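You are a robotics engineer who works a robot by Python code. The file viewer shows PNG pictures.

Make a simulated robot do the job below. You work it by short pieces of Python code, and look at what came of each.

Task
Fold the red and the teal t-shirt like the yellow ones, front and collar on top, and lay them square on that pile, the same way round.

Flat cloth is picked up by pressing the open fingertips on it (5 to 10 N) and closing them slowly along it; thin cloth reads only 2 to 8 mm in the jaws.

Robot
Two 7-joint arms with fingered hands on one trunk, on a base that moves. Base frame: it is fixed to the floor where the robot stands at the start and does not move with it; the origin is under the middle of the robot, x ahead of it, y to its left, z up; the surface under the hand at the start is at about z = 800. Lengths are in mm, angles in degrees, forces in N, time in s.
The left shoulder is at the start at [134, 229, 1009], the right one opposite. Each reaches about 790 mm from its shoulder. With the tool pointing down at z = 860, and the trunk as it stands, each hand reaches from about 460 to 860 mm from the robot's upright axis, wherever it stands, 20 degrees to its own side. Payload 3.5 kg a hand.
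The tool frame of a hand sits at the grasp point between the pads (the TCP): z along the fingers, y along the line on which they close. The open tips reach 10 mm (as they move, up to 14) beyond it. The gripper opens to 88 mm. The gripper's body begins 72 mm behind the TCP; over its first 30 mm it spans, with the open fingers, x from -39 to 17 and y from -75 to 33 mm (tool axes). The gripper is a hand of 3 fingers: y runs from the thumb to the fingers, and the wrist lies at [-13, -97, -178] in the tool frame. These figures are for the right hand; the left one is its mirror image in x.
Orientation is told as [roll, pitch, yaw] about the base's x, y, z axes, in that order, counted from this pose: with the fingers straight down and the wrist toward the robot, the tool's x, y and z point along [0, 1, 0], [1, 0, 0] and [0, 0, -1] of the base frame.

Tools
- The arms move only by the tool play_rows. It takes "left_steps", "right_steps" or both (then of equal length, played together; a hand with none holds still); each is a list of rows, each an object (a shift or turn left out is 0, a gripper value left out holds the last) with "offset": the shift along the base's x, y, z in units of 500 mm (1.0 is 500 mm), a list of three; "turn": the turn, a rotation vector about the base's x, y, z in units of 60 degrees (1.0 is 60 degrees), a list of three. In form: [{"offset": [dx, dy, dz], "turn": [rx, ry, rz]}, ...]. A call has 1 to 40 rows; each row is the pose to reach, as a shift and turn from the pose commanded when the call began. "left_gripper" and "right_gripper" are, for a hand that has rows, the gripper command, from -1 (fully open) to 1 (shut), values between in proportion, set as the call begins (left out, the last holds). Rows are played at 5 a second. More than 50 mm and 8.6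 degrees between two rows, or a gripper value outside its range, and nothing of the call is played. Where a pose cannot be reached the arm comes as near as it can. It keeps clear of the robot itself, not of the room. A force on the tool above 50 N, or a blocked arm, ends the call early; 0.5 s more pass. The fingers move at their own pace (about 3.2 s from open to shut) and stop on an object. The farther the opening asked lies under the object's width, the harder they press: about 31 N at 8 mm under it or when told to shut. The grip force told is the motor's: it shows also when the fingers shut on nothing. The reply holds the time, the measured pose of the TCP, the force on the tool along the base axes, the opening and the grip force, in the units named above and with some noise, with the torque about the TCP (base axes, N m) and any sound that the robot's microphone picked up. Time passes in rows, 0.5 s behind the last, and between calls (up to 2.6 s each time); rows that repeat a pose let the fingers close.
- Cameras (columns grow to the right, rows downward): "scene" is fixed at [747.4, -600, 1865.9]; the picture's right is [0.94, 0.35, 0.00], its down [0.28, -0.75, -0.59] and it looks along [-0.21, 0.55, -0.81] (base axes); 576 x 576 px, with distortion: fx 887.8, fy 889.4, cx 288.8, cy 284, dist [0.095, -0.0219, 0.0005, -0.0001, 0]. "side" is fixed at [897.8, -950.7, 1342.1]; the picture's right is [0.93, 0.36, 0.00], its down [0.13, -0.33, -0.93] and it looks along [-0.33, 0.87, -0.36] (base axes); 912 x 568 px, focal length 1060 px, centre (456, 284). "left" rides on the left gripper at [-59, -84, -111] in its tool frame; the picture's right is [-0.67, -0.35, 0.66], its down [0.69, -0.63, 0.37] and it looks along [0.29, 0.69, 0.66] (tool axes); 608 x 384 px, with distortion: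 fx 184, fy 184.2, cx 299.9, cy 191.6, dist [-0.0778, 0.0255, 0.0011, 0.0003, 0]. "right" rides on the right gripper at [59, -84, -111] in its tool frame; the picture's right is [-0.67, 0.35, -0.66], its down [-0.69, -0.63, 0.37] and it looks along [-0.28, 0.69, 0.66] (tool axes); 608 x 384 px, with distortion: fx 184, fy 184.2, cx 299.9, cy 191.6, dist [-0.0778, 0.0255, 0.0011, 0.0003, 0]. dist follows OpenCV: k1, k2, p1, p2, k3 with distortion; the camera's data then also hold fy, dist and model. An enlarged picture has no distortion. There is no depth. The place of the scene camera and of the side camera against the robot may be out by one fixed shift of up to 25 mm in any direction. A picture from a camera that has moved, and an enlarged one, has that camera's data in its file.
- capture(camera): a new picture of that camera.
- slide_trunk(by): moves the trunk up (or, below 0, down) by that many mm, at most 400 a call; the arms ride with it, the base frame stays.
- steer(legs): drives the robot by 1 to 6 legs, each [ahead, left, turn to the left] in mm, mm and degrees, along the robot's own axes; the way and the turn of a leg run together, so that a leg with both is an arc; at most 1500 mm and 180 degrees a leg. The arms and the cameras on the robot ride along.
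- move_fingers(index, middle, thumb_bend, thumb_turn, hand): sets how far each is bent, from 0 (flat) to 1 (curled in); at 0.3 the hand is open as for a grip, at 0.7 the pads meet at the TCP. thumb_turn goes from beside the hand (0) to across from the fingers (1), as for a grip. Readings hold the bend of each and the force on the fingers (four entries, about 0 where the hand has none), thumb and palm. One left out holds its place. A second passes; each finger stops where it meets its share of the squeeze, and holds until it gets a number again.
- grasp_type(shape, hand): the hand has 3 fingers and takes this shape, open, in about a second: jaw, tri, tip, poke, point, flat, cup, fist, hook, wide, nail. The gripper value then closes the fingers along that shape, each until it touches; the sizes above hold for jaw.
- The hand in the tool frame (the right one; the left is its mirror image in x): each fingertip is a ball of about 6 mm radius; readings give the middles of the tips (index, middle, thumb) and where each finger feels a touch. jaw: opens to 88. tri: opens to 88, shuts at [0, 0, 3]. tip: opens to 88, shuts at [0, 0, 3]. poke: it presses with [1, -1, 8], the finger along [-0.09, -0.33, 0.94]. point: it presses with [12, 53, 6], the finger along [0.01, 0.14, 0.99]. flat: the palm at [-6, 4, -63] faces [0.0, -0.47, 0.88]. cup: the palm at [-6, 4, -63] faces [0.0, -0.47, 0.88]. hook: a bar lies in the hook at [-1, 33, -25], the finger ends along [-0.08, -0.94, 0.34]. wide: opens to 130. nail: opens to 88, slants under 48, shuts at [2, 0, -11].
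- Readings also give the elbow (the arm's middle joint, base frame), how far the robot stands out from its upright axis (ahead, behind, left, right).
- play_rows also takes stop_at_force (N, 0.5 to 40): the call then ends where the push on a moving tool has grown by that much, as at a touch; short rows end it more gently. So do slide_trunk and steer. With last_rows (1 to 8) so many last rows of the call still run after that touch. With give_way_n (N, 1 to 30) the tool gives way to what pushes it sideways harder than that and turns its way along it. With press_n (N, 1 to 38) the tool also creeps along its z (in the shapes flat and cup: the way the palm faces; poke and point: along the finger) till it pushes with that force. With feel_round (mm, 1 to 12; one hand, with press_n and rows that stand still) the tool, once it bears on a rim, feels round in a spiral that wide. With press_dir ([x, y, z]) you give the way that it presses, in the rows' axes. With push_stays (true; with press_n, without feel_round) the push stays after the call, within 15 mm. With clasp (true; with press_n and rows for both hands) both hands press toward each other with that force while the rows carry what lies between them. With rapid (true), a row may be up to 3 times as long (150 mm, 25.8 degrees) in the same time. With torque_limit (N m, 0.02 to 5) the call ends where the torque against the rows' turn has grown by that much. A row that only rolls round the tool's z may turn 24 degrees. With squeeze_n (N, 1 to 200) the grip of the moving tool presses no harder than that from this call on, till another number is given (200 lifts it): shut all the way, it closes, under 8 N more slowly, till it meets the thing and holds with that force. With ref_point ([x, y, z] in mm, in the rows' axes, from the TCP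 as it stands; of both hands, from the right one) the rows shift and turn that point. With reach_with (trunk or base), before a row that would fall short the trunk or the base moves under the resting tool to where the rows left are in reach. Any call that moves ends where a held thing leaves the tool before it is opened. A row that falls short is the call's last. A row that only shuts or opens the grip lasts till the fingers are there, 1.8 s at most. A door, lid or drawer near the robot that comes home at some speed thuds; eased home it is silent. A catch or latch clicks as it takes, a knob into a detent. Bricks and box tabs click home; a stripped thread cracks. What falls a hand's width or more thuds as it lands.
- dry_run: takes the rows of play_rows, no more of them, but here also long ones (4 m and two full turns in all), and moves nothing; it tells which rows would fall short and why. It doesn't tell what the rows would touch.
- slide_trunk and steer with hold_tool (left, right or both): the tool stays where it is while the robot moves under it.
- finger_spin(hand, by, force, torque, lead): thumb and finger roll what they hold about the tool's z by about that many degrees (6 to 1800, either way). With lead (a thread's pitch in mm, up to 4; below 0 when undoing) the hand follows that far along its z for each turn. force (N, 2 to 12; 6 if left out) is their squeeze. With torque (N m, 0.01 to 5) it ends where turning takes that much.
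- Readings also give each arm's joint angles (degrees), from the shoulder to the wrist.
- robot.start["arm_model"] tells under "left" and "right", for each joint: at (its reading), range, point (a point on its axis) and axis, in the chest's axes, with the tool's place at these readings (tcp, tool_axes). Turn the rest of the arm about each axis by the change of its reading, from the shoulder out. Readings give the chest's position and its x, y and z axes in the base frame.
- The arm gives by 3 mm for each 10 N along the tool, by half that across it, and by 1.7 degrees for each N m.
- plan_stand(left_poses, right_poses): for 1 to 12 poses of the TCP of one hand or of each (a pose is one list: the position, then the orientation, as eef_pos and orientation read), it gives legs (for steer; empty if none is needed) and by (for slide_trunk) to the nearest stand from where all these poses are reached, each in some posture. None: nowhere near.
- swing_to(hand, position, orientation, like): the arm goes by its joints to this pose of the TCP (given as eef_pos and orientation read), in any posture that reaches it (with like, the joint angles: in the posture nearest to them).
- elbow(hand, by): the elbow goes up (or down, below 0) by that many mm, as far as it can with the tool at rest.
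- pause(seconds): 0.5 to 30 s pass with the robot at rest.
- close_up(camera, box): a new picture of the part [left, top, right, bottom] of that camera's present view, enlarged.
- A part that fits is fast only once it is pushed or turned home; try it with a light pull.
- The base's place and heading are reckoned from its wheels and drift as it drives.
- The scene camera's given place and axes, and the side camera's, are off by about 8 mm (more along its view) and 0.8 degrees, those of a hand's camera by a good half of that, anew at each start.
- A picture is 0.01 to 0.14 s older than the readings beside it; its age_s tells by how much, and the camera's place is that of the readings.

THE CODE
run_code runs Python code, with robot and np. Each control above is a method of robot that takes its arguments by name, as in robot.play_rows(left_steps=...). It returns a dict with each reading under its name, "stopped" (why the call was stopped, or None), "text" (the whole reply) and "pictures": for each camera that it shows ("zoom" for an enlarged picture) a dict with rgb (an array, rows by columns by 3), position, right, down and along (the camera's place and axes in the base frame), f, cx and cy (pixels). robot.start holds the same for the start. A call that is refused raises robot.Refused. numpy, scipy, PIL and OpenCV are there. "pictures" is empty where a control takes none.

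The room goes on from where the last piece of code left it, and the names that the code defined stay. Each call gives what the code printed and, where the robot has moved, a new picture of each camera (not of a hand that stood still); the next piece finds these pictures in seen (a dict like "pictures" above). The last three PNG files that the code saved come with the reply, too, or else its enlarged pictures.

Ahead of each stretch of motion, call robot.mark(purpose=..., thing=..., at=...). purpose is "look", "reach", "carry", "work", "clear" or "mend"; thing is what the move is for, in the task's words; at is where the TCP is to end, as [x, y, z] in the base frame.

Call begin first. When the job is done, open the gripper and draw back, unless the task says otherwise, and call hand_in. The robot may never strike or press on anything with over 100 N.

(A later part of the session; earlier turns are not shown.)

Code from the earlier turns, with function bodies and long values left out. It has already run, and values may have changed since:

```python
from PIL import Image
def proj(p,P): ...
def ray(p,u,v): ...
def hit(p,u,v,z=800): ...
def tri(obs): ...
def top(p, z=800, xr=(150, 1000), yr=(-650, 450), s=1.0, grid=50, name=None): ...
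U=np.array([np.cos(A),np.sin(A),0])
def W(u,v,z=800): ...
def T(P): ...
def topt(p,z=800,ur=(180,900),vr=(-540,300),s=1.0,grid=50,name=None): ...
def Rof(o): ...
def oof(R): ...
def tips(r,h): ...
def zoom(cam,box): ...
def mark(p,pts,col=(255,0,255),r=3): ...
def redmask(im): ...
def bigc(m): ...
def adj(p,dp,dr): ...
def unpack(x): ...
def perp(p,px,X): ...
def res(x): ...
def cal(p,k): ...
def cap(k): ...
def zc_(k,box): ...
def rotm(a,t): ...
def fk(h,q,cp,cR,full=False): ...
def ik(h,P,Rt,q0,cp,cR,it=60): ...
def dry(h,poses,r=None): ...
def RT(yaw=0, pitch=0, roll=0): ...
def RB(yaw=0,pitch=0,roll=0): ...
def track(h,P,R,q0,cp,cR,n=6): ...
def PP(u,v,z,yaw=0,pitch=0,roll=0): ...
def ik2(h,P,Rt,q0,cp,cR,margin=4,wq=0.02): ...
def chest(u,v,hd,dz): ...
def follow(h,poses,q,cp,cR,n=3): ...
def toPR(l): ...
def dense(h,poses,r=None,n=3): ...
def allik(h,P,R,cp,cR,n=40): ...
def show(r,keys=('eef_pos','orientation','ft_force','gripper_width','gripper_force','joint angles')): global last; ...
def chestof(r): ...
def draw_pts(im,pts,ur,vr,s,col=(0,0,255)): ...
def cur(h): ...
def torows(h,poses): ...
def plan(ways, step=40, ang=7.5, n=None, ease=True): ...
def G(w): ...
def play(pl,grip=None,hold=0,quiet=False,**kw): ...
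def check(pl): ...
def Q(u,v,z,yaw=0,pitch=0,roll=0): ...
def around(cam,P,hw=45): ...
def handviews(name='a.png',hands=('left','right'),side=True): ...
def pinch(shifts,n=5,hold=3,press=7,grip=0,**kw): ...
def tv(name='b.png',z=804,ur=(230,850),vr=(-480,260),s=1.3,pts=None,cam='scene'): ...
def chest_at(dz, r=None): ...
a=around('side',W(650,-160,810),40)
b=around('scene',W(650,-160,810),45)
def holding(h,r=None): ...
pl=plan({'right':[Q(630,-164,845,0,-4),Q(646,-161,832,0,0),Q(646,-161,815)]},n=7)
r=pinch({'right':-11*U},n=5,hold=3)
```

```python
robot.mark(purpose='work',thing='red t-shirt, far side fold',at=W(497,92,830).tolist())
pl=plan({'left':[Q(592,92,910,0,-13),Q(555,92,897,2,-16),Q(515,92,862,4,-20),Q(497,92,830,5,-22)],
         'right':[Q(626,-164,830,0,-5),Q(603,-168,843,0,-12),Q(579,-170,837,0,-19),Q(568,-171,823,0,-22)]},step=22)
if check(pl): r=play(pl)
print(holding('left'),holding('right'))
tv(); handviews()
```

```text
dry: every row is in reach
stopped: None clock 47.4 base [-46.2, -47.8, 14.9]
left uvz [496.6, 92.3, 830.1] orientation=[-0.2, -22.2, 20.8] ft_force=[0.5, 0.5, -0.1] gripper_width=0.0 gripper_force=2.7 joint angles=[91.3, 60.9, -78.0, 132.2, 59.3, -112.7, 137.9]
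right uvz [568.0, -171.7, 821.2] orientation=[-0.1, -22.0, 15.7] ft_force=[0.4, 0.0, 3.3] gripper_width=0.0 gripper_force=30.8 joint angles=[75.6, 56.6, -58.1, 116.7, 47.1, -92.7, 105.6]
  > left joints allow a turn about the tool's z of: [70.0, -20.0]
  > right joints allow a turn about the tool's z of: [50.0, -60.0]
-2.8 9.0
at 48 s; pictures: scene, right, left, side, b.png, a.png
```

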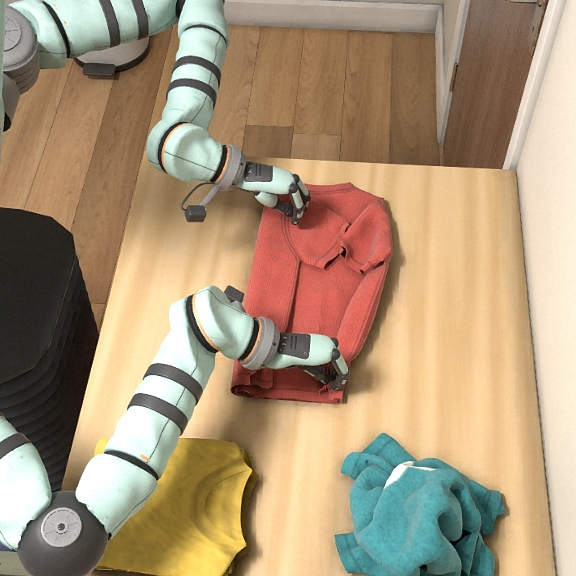

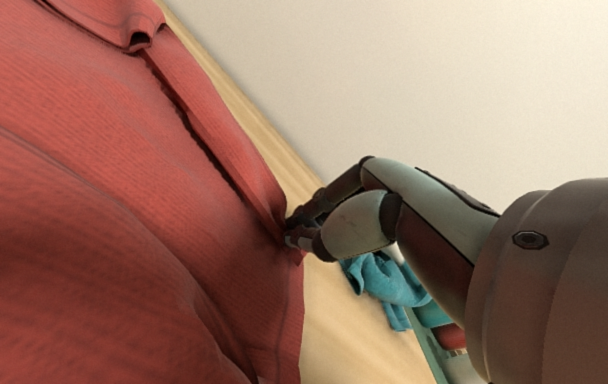

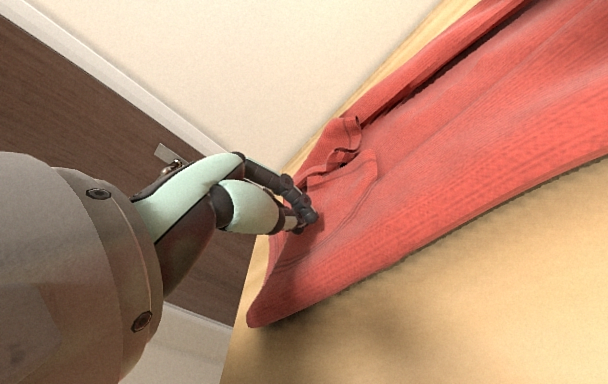

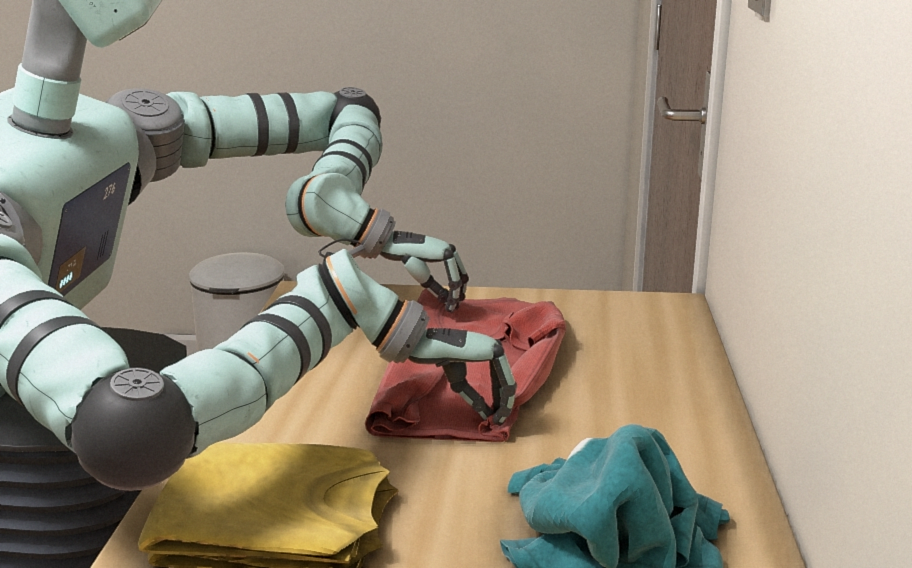

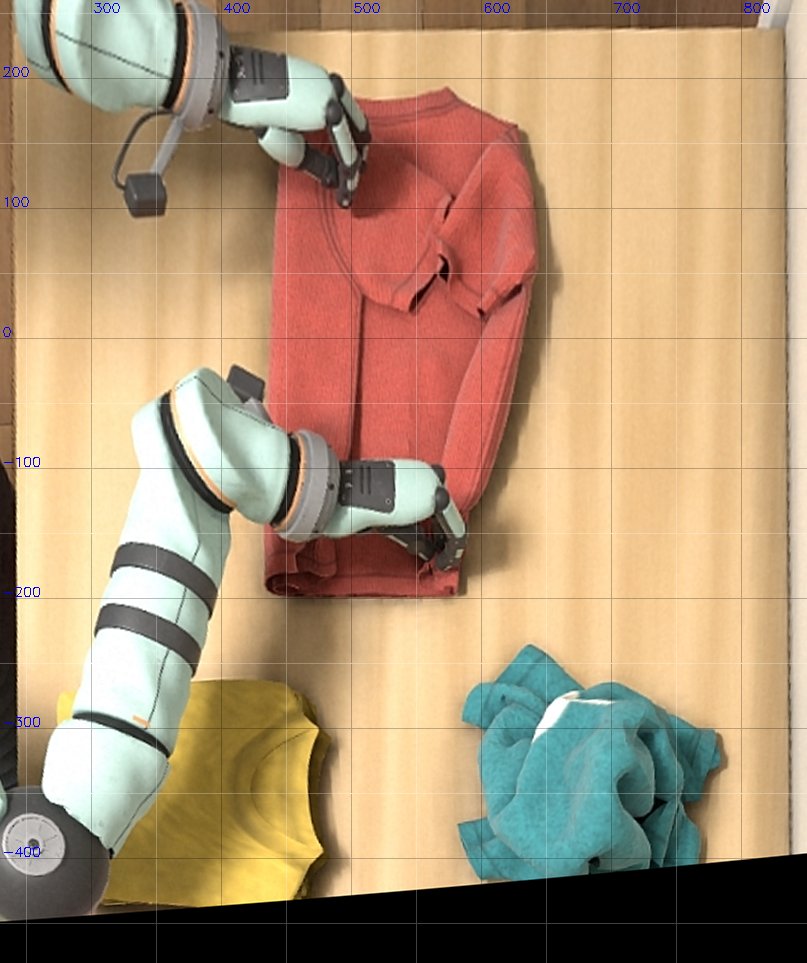

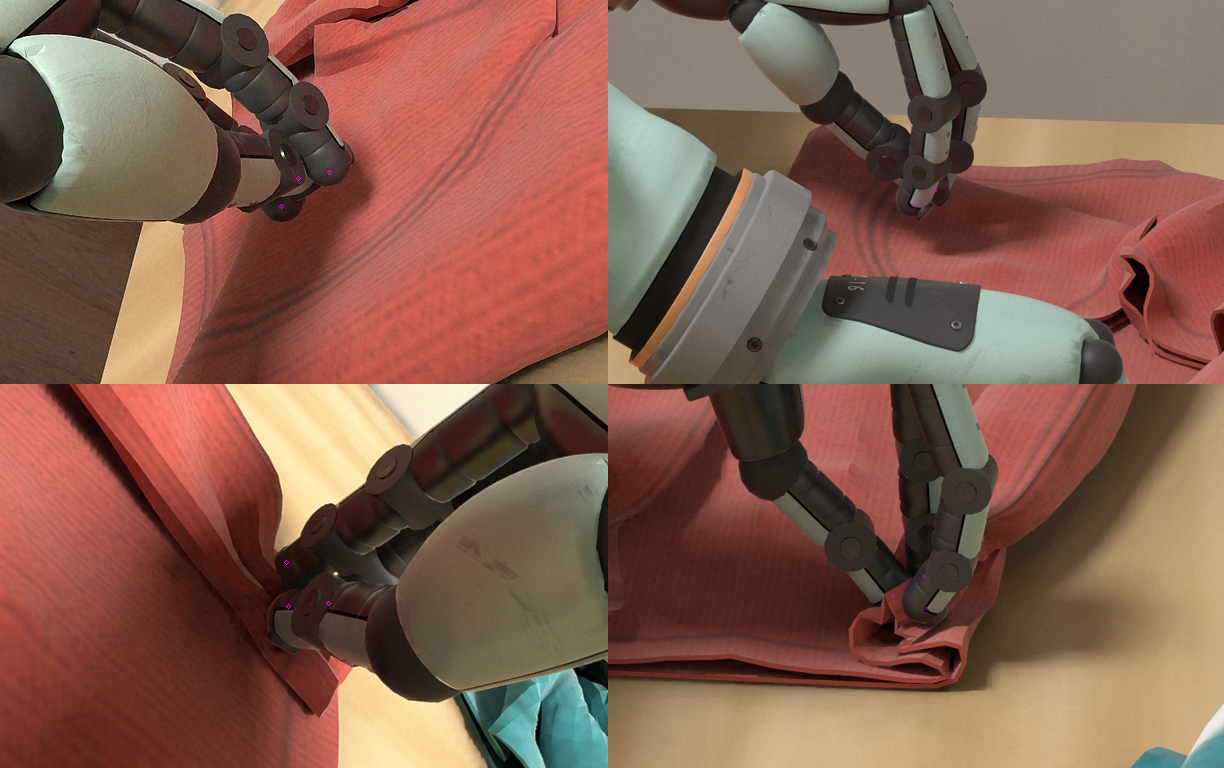

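```python
print(last['clock'],T(last['left_eef_pos']),T(last['right_eef_pos']),holding('left'),holding('right'))
a=around('side',W(590,80,815),45); b=around('scene',W(585,80,815),65); c=around('side',W(570,-150,815),45)
Image.fromarray(np.vstack([a['rgb'],c['rgb']])).save('a.png')
topt(b,z=818,ur=(490,680),vr=(-20,200),s=4,grid=10,name='b.png')
d=around('scene',W(570,-120,815),75)
topt(d,z=812,ur=(470,680),vr=(-220,0),s=4,grid=10,name='c.png')
```

```text
47.4 [496.59364985  92.26373573 830.1       ] [ 568.02604798 -171.71446886  821.2       ] -2.8 9.0
at 48 s; pictures: a.png, b.png, c.png
```

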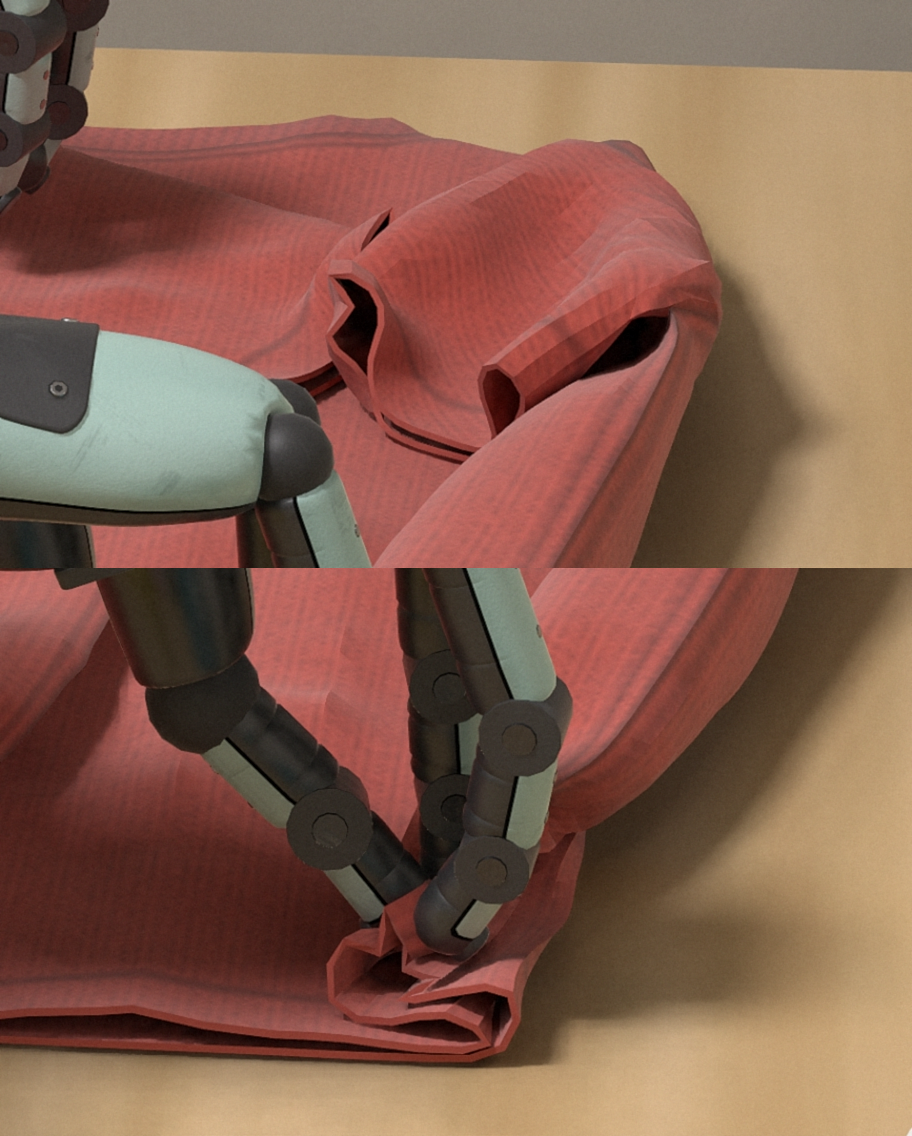

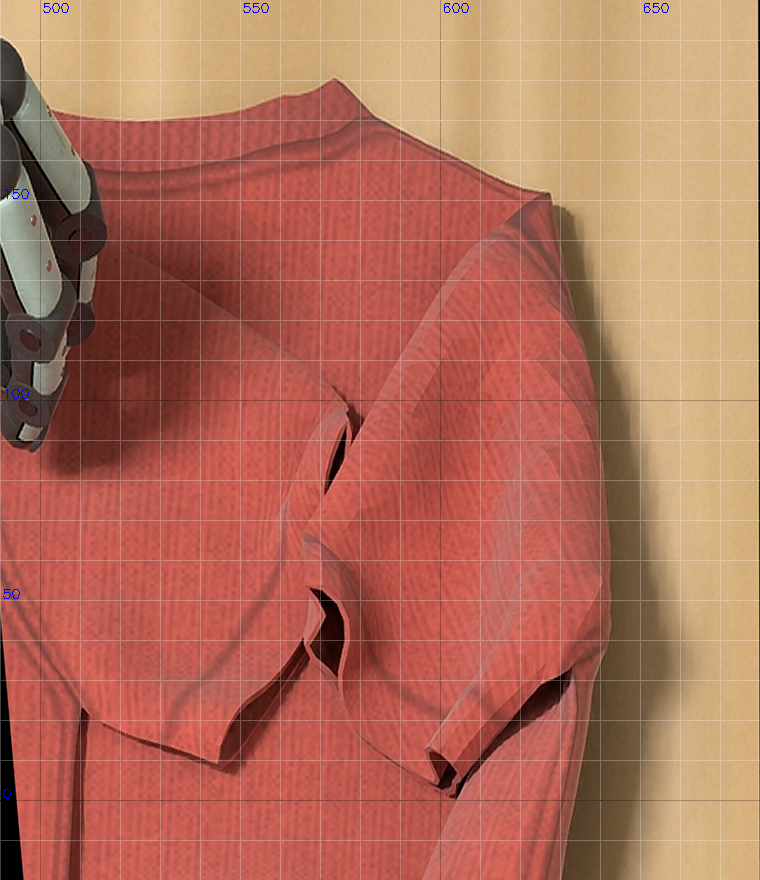

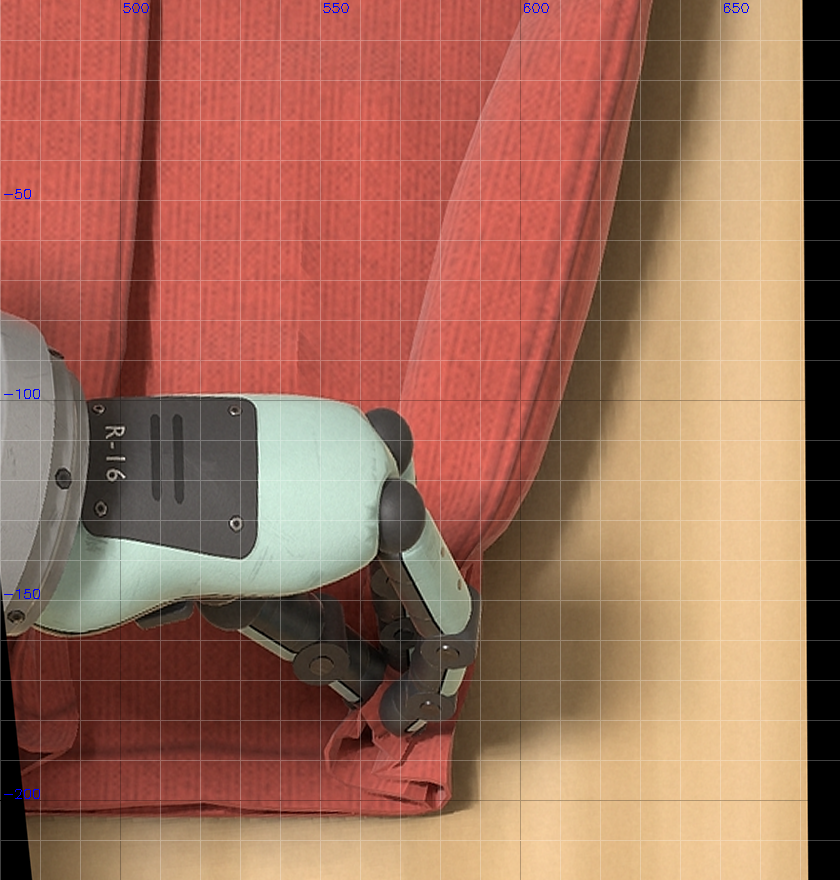

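```python
def px_of(p,u,v,z): return proj(p,W(u,v,z))
def tri_top(pt,uvz,others):
    X,e=tri([(pt,*px_of(pt,*uvz))]+others); return T(X).round(1),e
print('cuff top corner',tri_top(b,(568,53,818),[(a,338,277)]))
print('ridge end',tri_top(b,(567,65,818),[(a,337,262)]))
print('cuff low corner',tri_top(b,(597,12,818),[(a,486,371)]))
print('other cuff tip',tri_top(b,(577,97,818),[(a,389,211)]))
print('armpit bulge',tri_top(b,(640,56,818),[(a,708,263)]))
e=around('left',W(580,60,820),50); Image.fromarray(e['rgb']).save('a.png')
```

```text
cuff top corner (array([567.7,  41.8, 832. ]), [0.3, 0.3])
ridge end (array([566.8,  56. , 829.2]), [0.1, 0.1])
cuff low corner (array([596.7,   2.4, 830.8]), [0.1, 0.1])
other cuff tip (array([576.2,  90. , 826.3]), [0.7, 0.7])
armpit bulge (array([638.3,  39.6, 838.5]), [0.3, 0.3])
at 48 s; pictures: a.png
```

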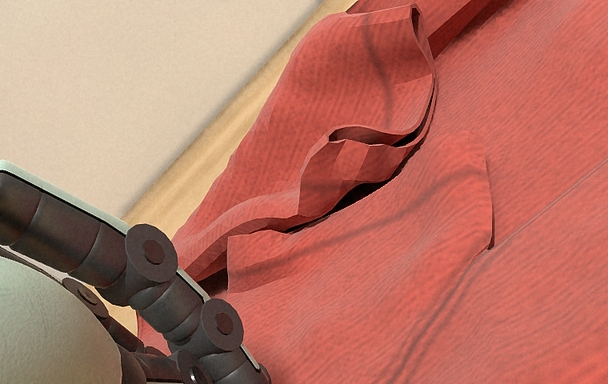

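```python
robot.mark(purpose='mend',thing='red t-shirt, dropped far sleeve',at=W(575,52,823).tolist())
pl=plan({'left':[Q(515,84,862,0,-16),Q(560,58,866,-10,-5),Q(575,52,848,-12,0),Q(575,52,824,-12,0)]},step=22)
if check(pl):
    r=play(pl,{'left':28}); print([T(t).round(1) for t in tips(r,'left')])
    handviews(hands=('left',))
```

```text
dry: every row is in reach
stopped: None clock 49.5 base [-46.2, -47.8, 14.9]
left uvz [575.4, 52.2, 823.7] orientation=[0.3, -0.1, 3.9] ft_force=[1.2, -0.8, -0.2] gripper_width=26.9 gripper_force=0.1 joint angles=[96.2, 53.5, -71.4, 99.7, 79.7, -81.1, 85.7]
right uvz [568.1, -171.8, 821.2] orientation=[-0.1, -22.0, 15.7] ft_force=[0.5, -0.1, 3.3] gripper_width=0.0 gripper_force=30.7 joint angles=[75.6, 56.6, -58.1, 116.7, 47.1, -92.8, 105.7]
  > left joints allow a turn about the tool's z of: [120.0, -100.0]
[array([594. ,  43.2, 819.3]), array([596.2,  57.1, 821. ]), array([555.1,  56.5, 820.7])]
at 49 s; pictures: scene, left, side, a.png
```

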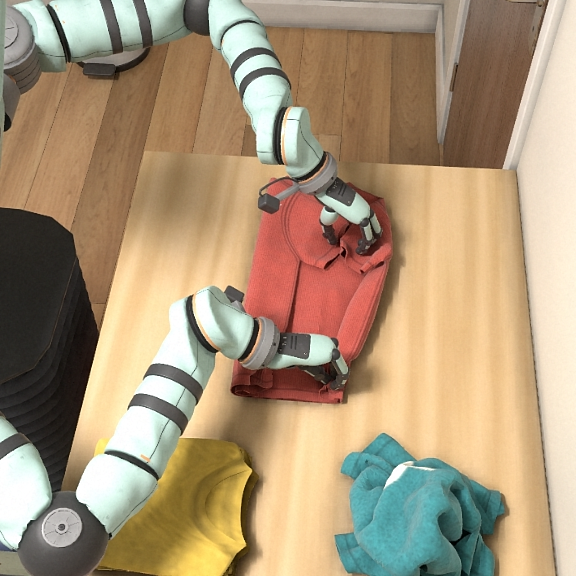

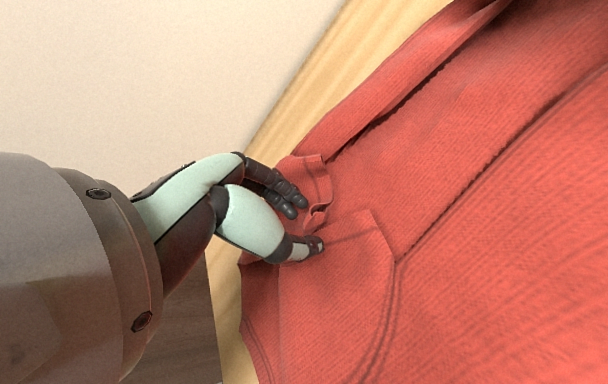

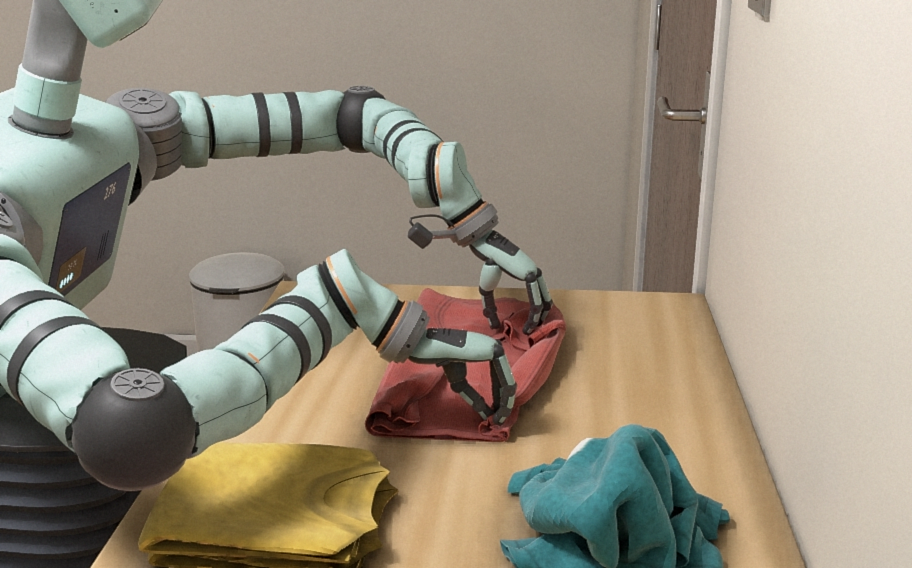

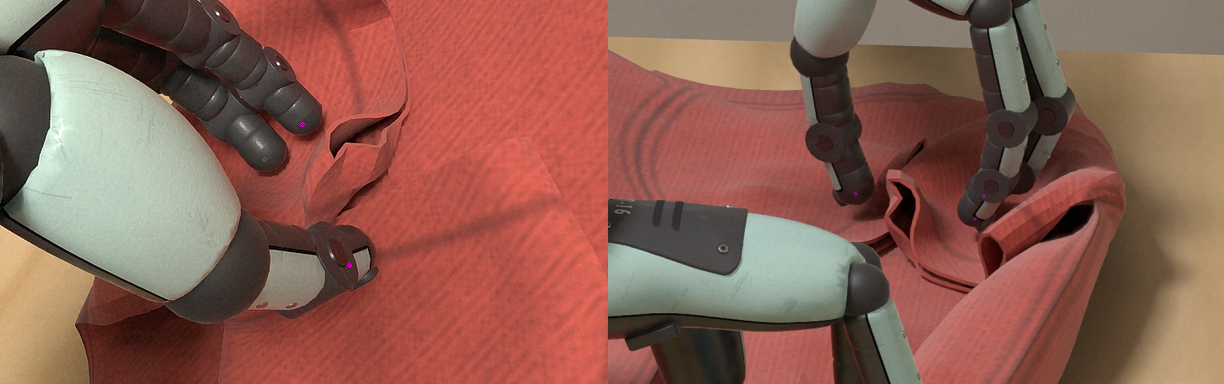

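```python
P,R=cur('left')
r=play({'left':[(P-7*U*min(1,(i+1)/4),R) for i in range(7)]},{'left':0}); print(holding('left'))
if holding('left')>3:
    pl=plan({'left':[Q(567,58,858,-14,-2),Q(562,76,898,-20,-8)],'right':[Q(582,-174,842,0,-16),Q(594,-177,856,0,-10)]},step=18)
    if check(pl): r=play(pl)
print(holding('left'),holding('right'))
tv(); handviews()
```

```text
stopped: None clock 51.3 base [-46.1, -47.8, 14.9]
left uvz [568.5, 52.0, 824.1] orientation=[0.2, -0.1, 3.9] ft_force=[0.4, -0.7, 0.1] gripper_width=0.0 gripper_force=30.9 joint angles=[96.1, 54.1, -71.5, 101.5, 79.6, -81.8, 87.3]
right uvz [568.1, -171.8, 821.1] orientation=[-0.1, -22.0, 15.7] ft_force=[0.5, -0.1, 3.3] gripper_width=0.0 gripper_force=30.9 joint angles=[75.6, 56.6, -58.1, 116.7, 47.1, -92.7, 105.7]
  > left joints allow a turn about the tool's z of: [130.0, -100.0]
8.3
dry: every row is in reach
stopped: None clock 53.0 base [-46.1, -47.8, 14.9]
left uvz [562.2, 76.1, 897.9] orientation=[0.1, -8.0, -4.2] ft_force=[-0.7, -0.8, -0.8] gripper_width=0.0 gripper_force=31.0 joint angles=[98.1, 64.9, -66.1, 109.7, 81.5, -75.4, 76.4]
right uvz [593.2, -176.9, 856.1] orientation=[-0.1, -10.1, 15.8] ft_force=[0.4, -1.4, 1.0] gripper_width=0.0 gripper_force=31.7 joint angles=[85.5, 56.3, -56.2, 105.2, 69.4, -92.8, 94.7]
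  > left joints allow a turn about the tool's z of: [120.0, -110.0]
  > right joints allow a turn about the tool's z of: [60.0, -150.0]
7.8 9.0
at 53 s; pictures: scene, right, left, side, b.png, a.png
```

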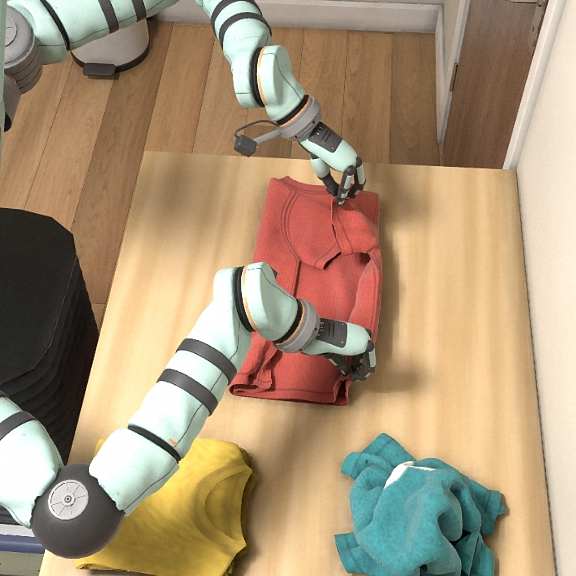

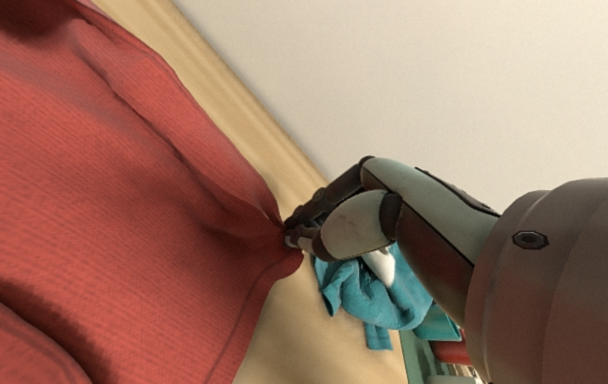

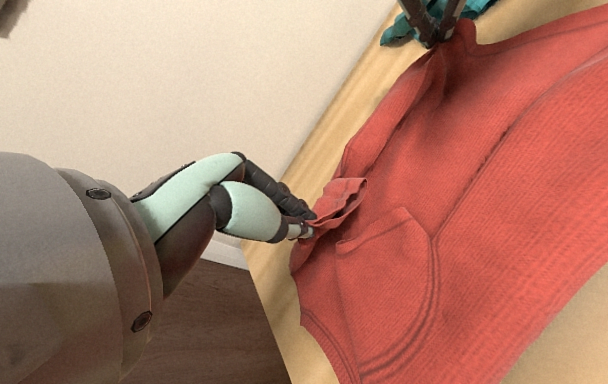

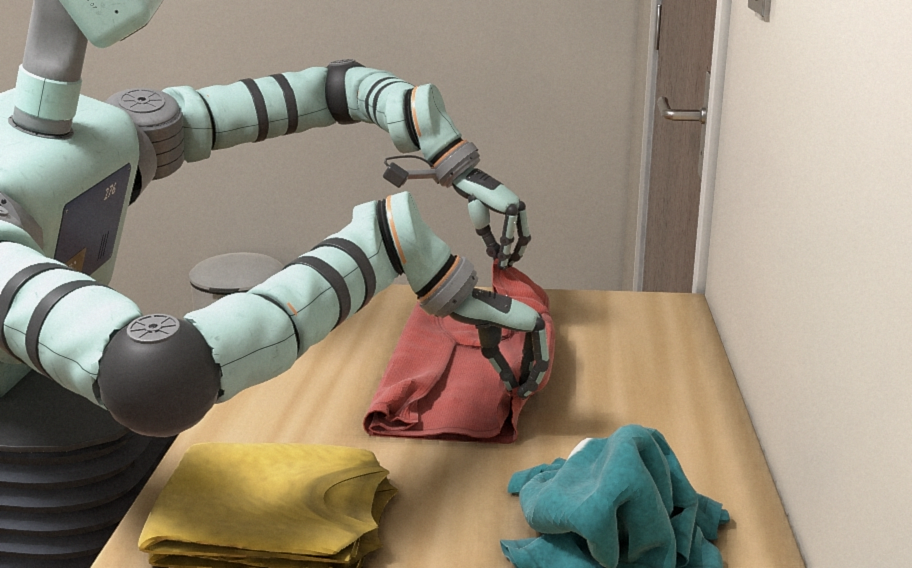

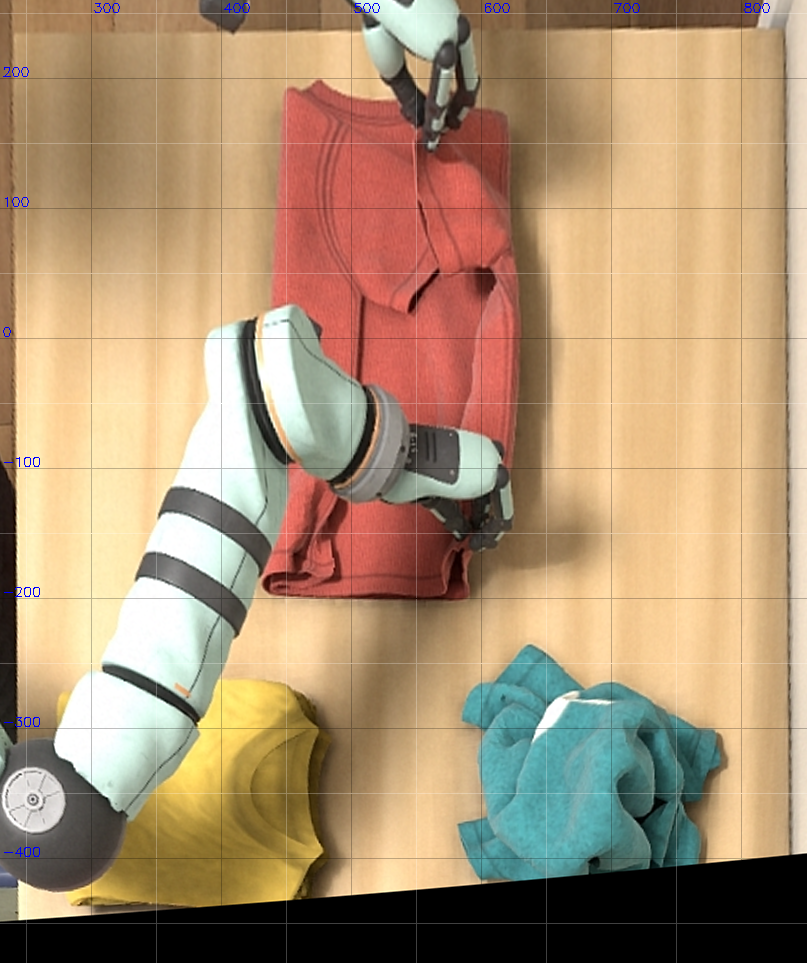

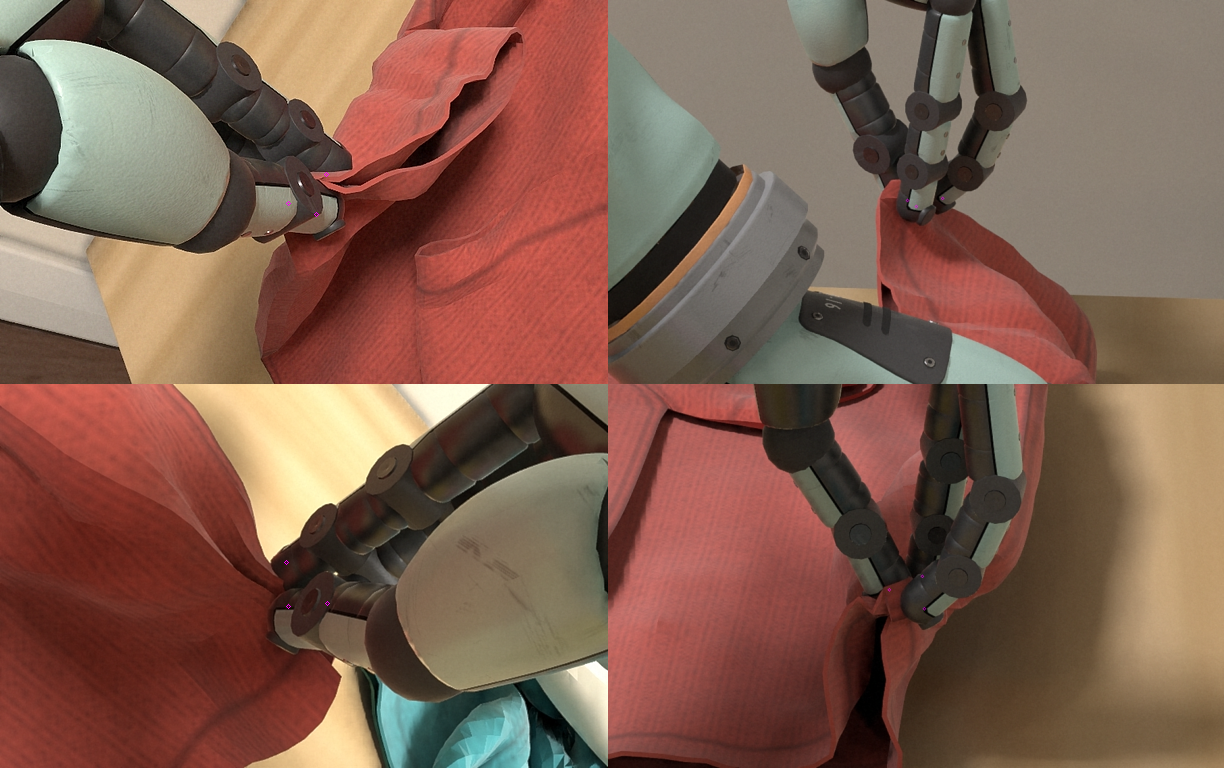

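```python
robot.mark(purpose='work',thing='red t-shirt, far side fold',at=W(488,90,834).tolist())
pl=plan({'left':[Q(530,86,890,-24,-12),Q(500,90,864,-28,-17),Q(488,91,836,-30,-20)],'right':[Q(566,-180,860,0,-14),Q(543,-181,846,0,-20),Q(533,-181,826,0,-24)]},step=14)
if check(pl): r=play(pl)
print(holding('left'),holding('right'))
tv(); handviews()
```

```text
dry: every row is in reach
stopped: None clock 55.4 base [-46.1, -47.8, 14.9]
left uvz [487.7, 90.9, 835.8] orientation=[-0.3, -19.7, -14.8] ft_force=[-0.4, -1.1, -1.1] gripper_width=0.0 gripper_force=31.0 joint angles=[76.1, 76.2, -61.2, 131.5, 49.9, -57.2, 79.3]
right uvz [533.4, -180.7, 825.9] orientation=[0.2, -23.8, 15.5] ft_force=[0.5, 0.9, 2.6] gripper_width=0.0 gripper_force=30.8 joint angles=[73.3, 60.7, -58.2, 125.9, 46.4, -97.4, 111.5]
  > left joints allow a turn about the tool's z of: [20.0, -60.0]
  > right joints allow a turn about the tool's z of: [40.0, -60.0]
7.8 9.0
at 55 s; pictures: scene, right, left, side, b.png, a.png
```

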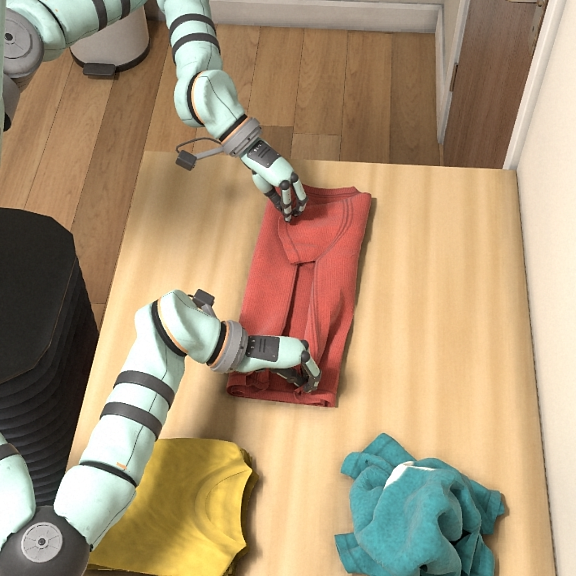

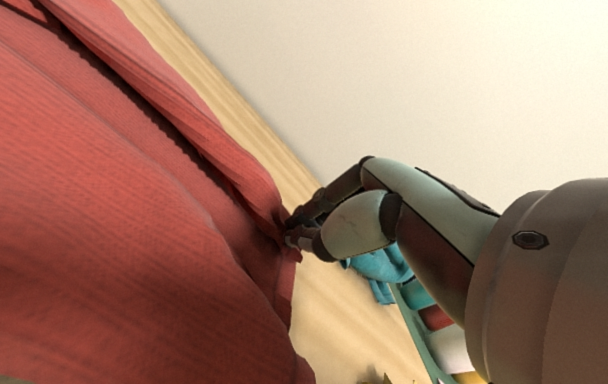

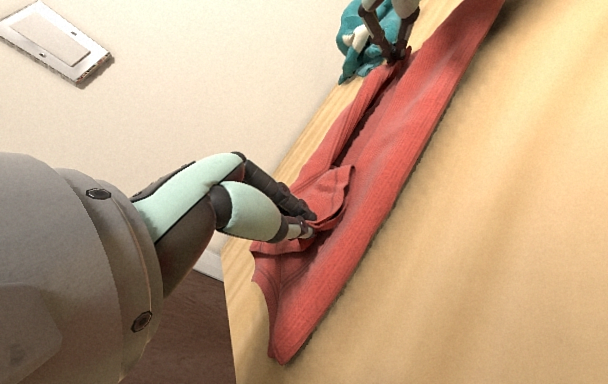

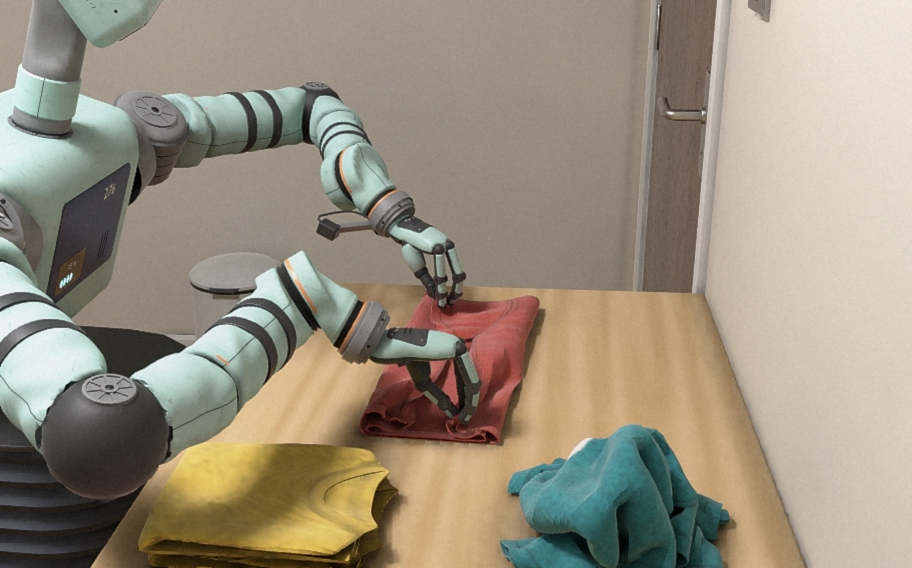

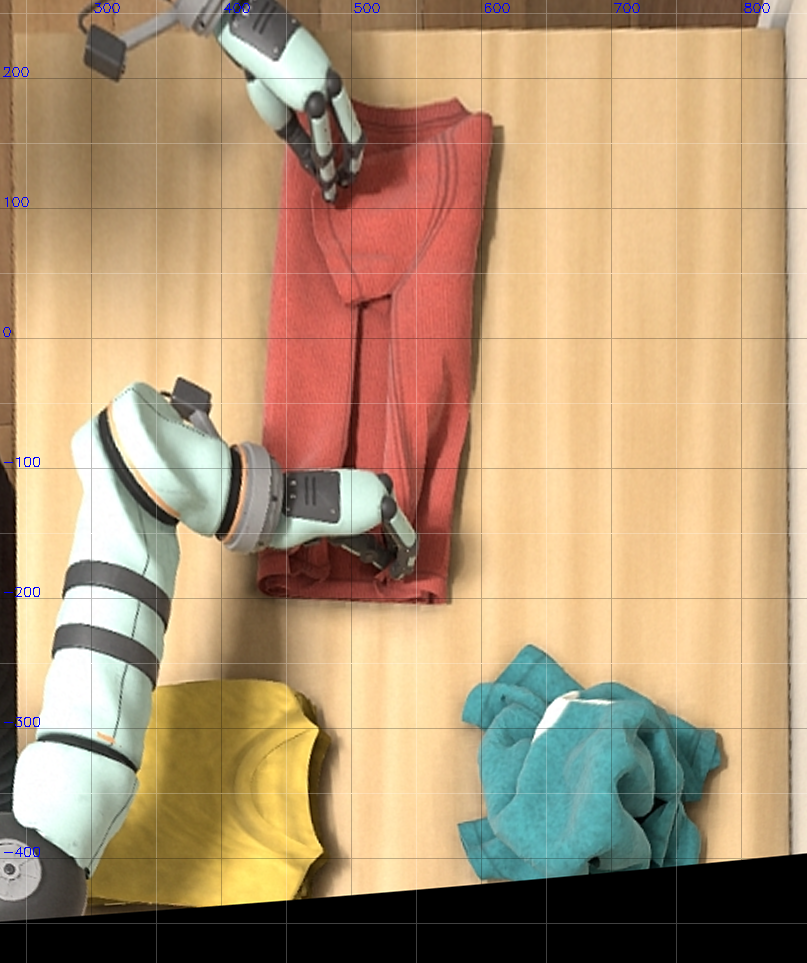

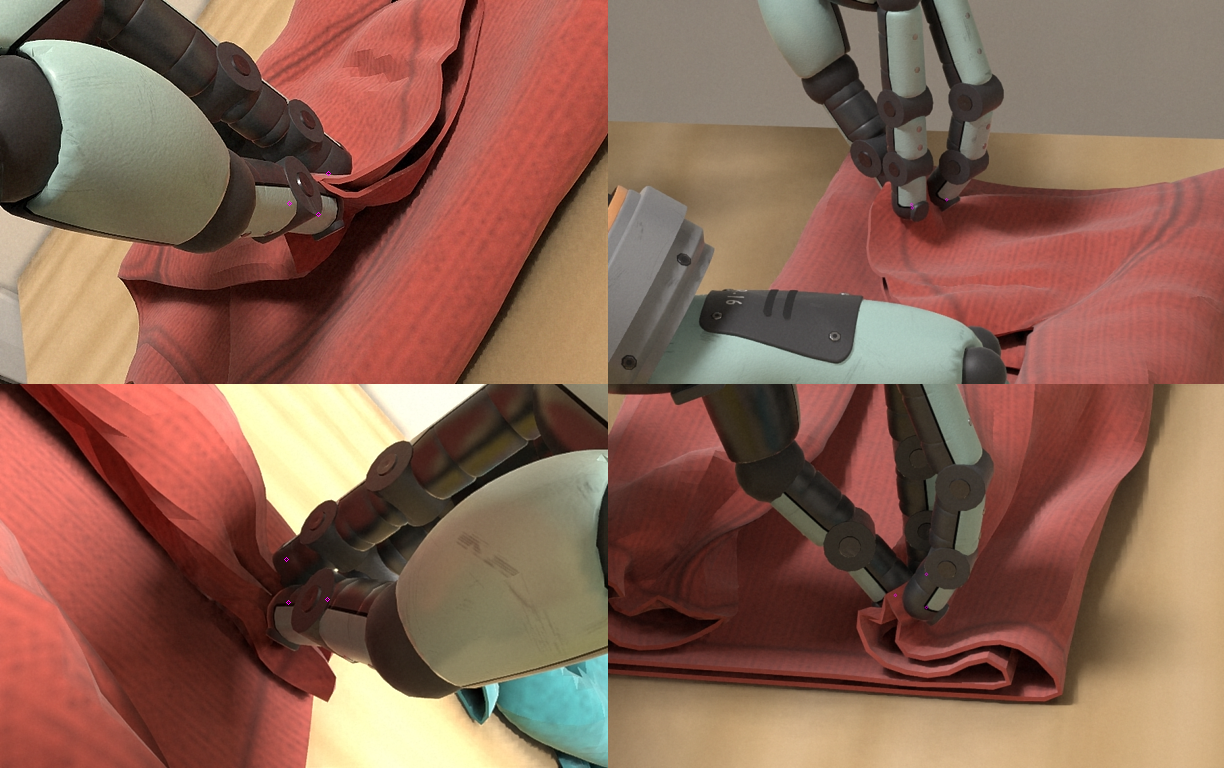

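```python
pl=plan({'left':[Q(498,91,846,-30,-20),Q(508,90,842,-30,-20),Q(510,90,833,-30,-20)],'right':[Q(545,-181,838,0,-24),Q(558,-181,836,0,-24),Q(560,-181,826,0,-24)]},n=6)
if check(pl): r=play(pl)
print(holding('left'),holding('right'))
tv(); handviews()
```

```text
dry: every row is in reach
stopped: None clock 57.1 base [-46.1, -47.8, 14.9]
left uvz [510.3, 90.1, 833.7] orientation=[0.0, -20.1, -14.4] ft_force=[-0.1, -1.1, -1.0] gripper_width=0.0 gripper_force=30.8 joint angles=[77.9, 74.3, -62.7, 126.8, 49.8, -55.2, 77.3]
right uvz [560.3, -181.3, 826.0] orientation=[-0.3, -24.3, 15.7] ft_force=[0.4, -0.2, 3.6] gripper_width=0.0 gripper_force=30.5 joint angles=[75.3, 59.5, -59.1, 120.1, 44.9, -92.6, 107.9]
  > left joints allow a turn about the tool's z of: [20.0, -70.0]
  > right joints allow a turn about the tool's z of: [50.0, -60.0]
7.8 9.0
at 57 s; pictures: scene, right, left, side, b.png, a.png
```

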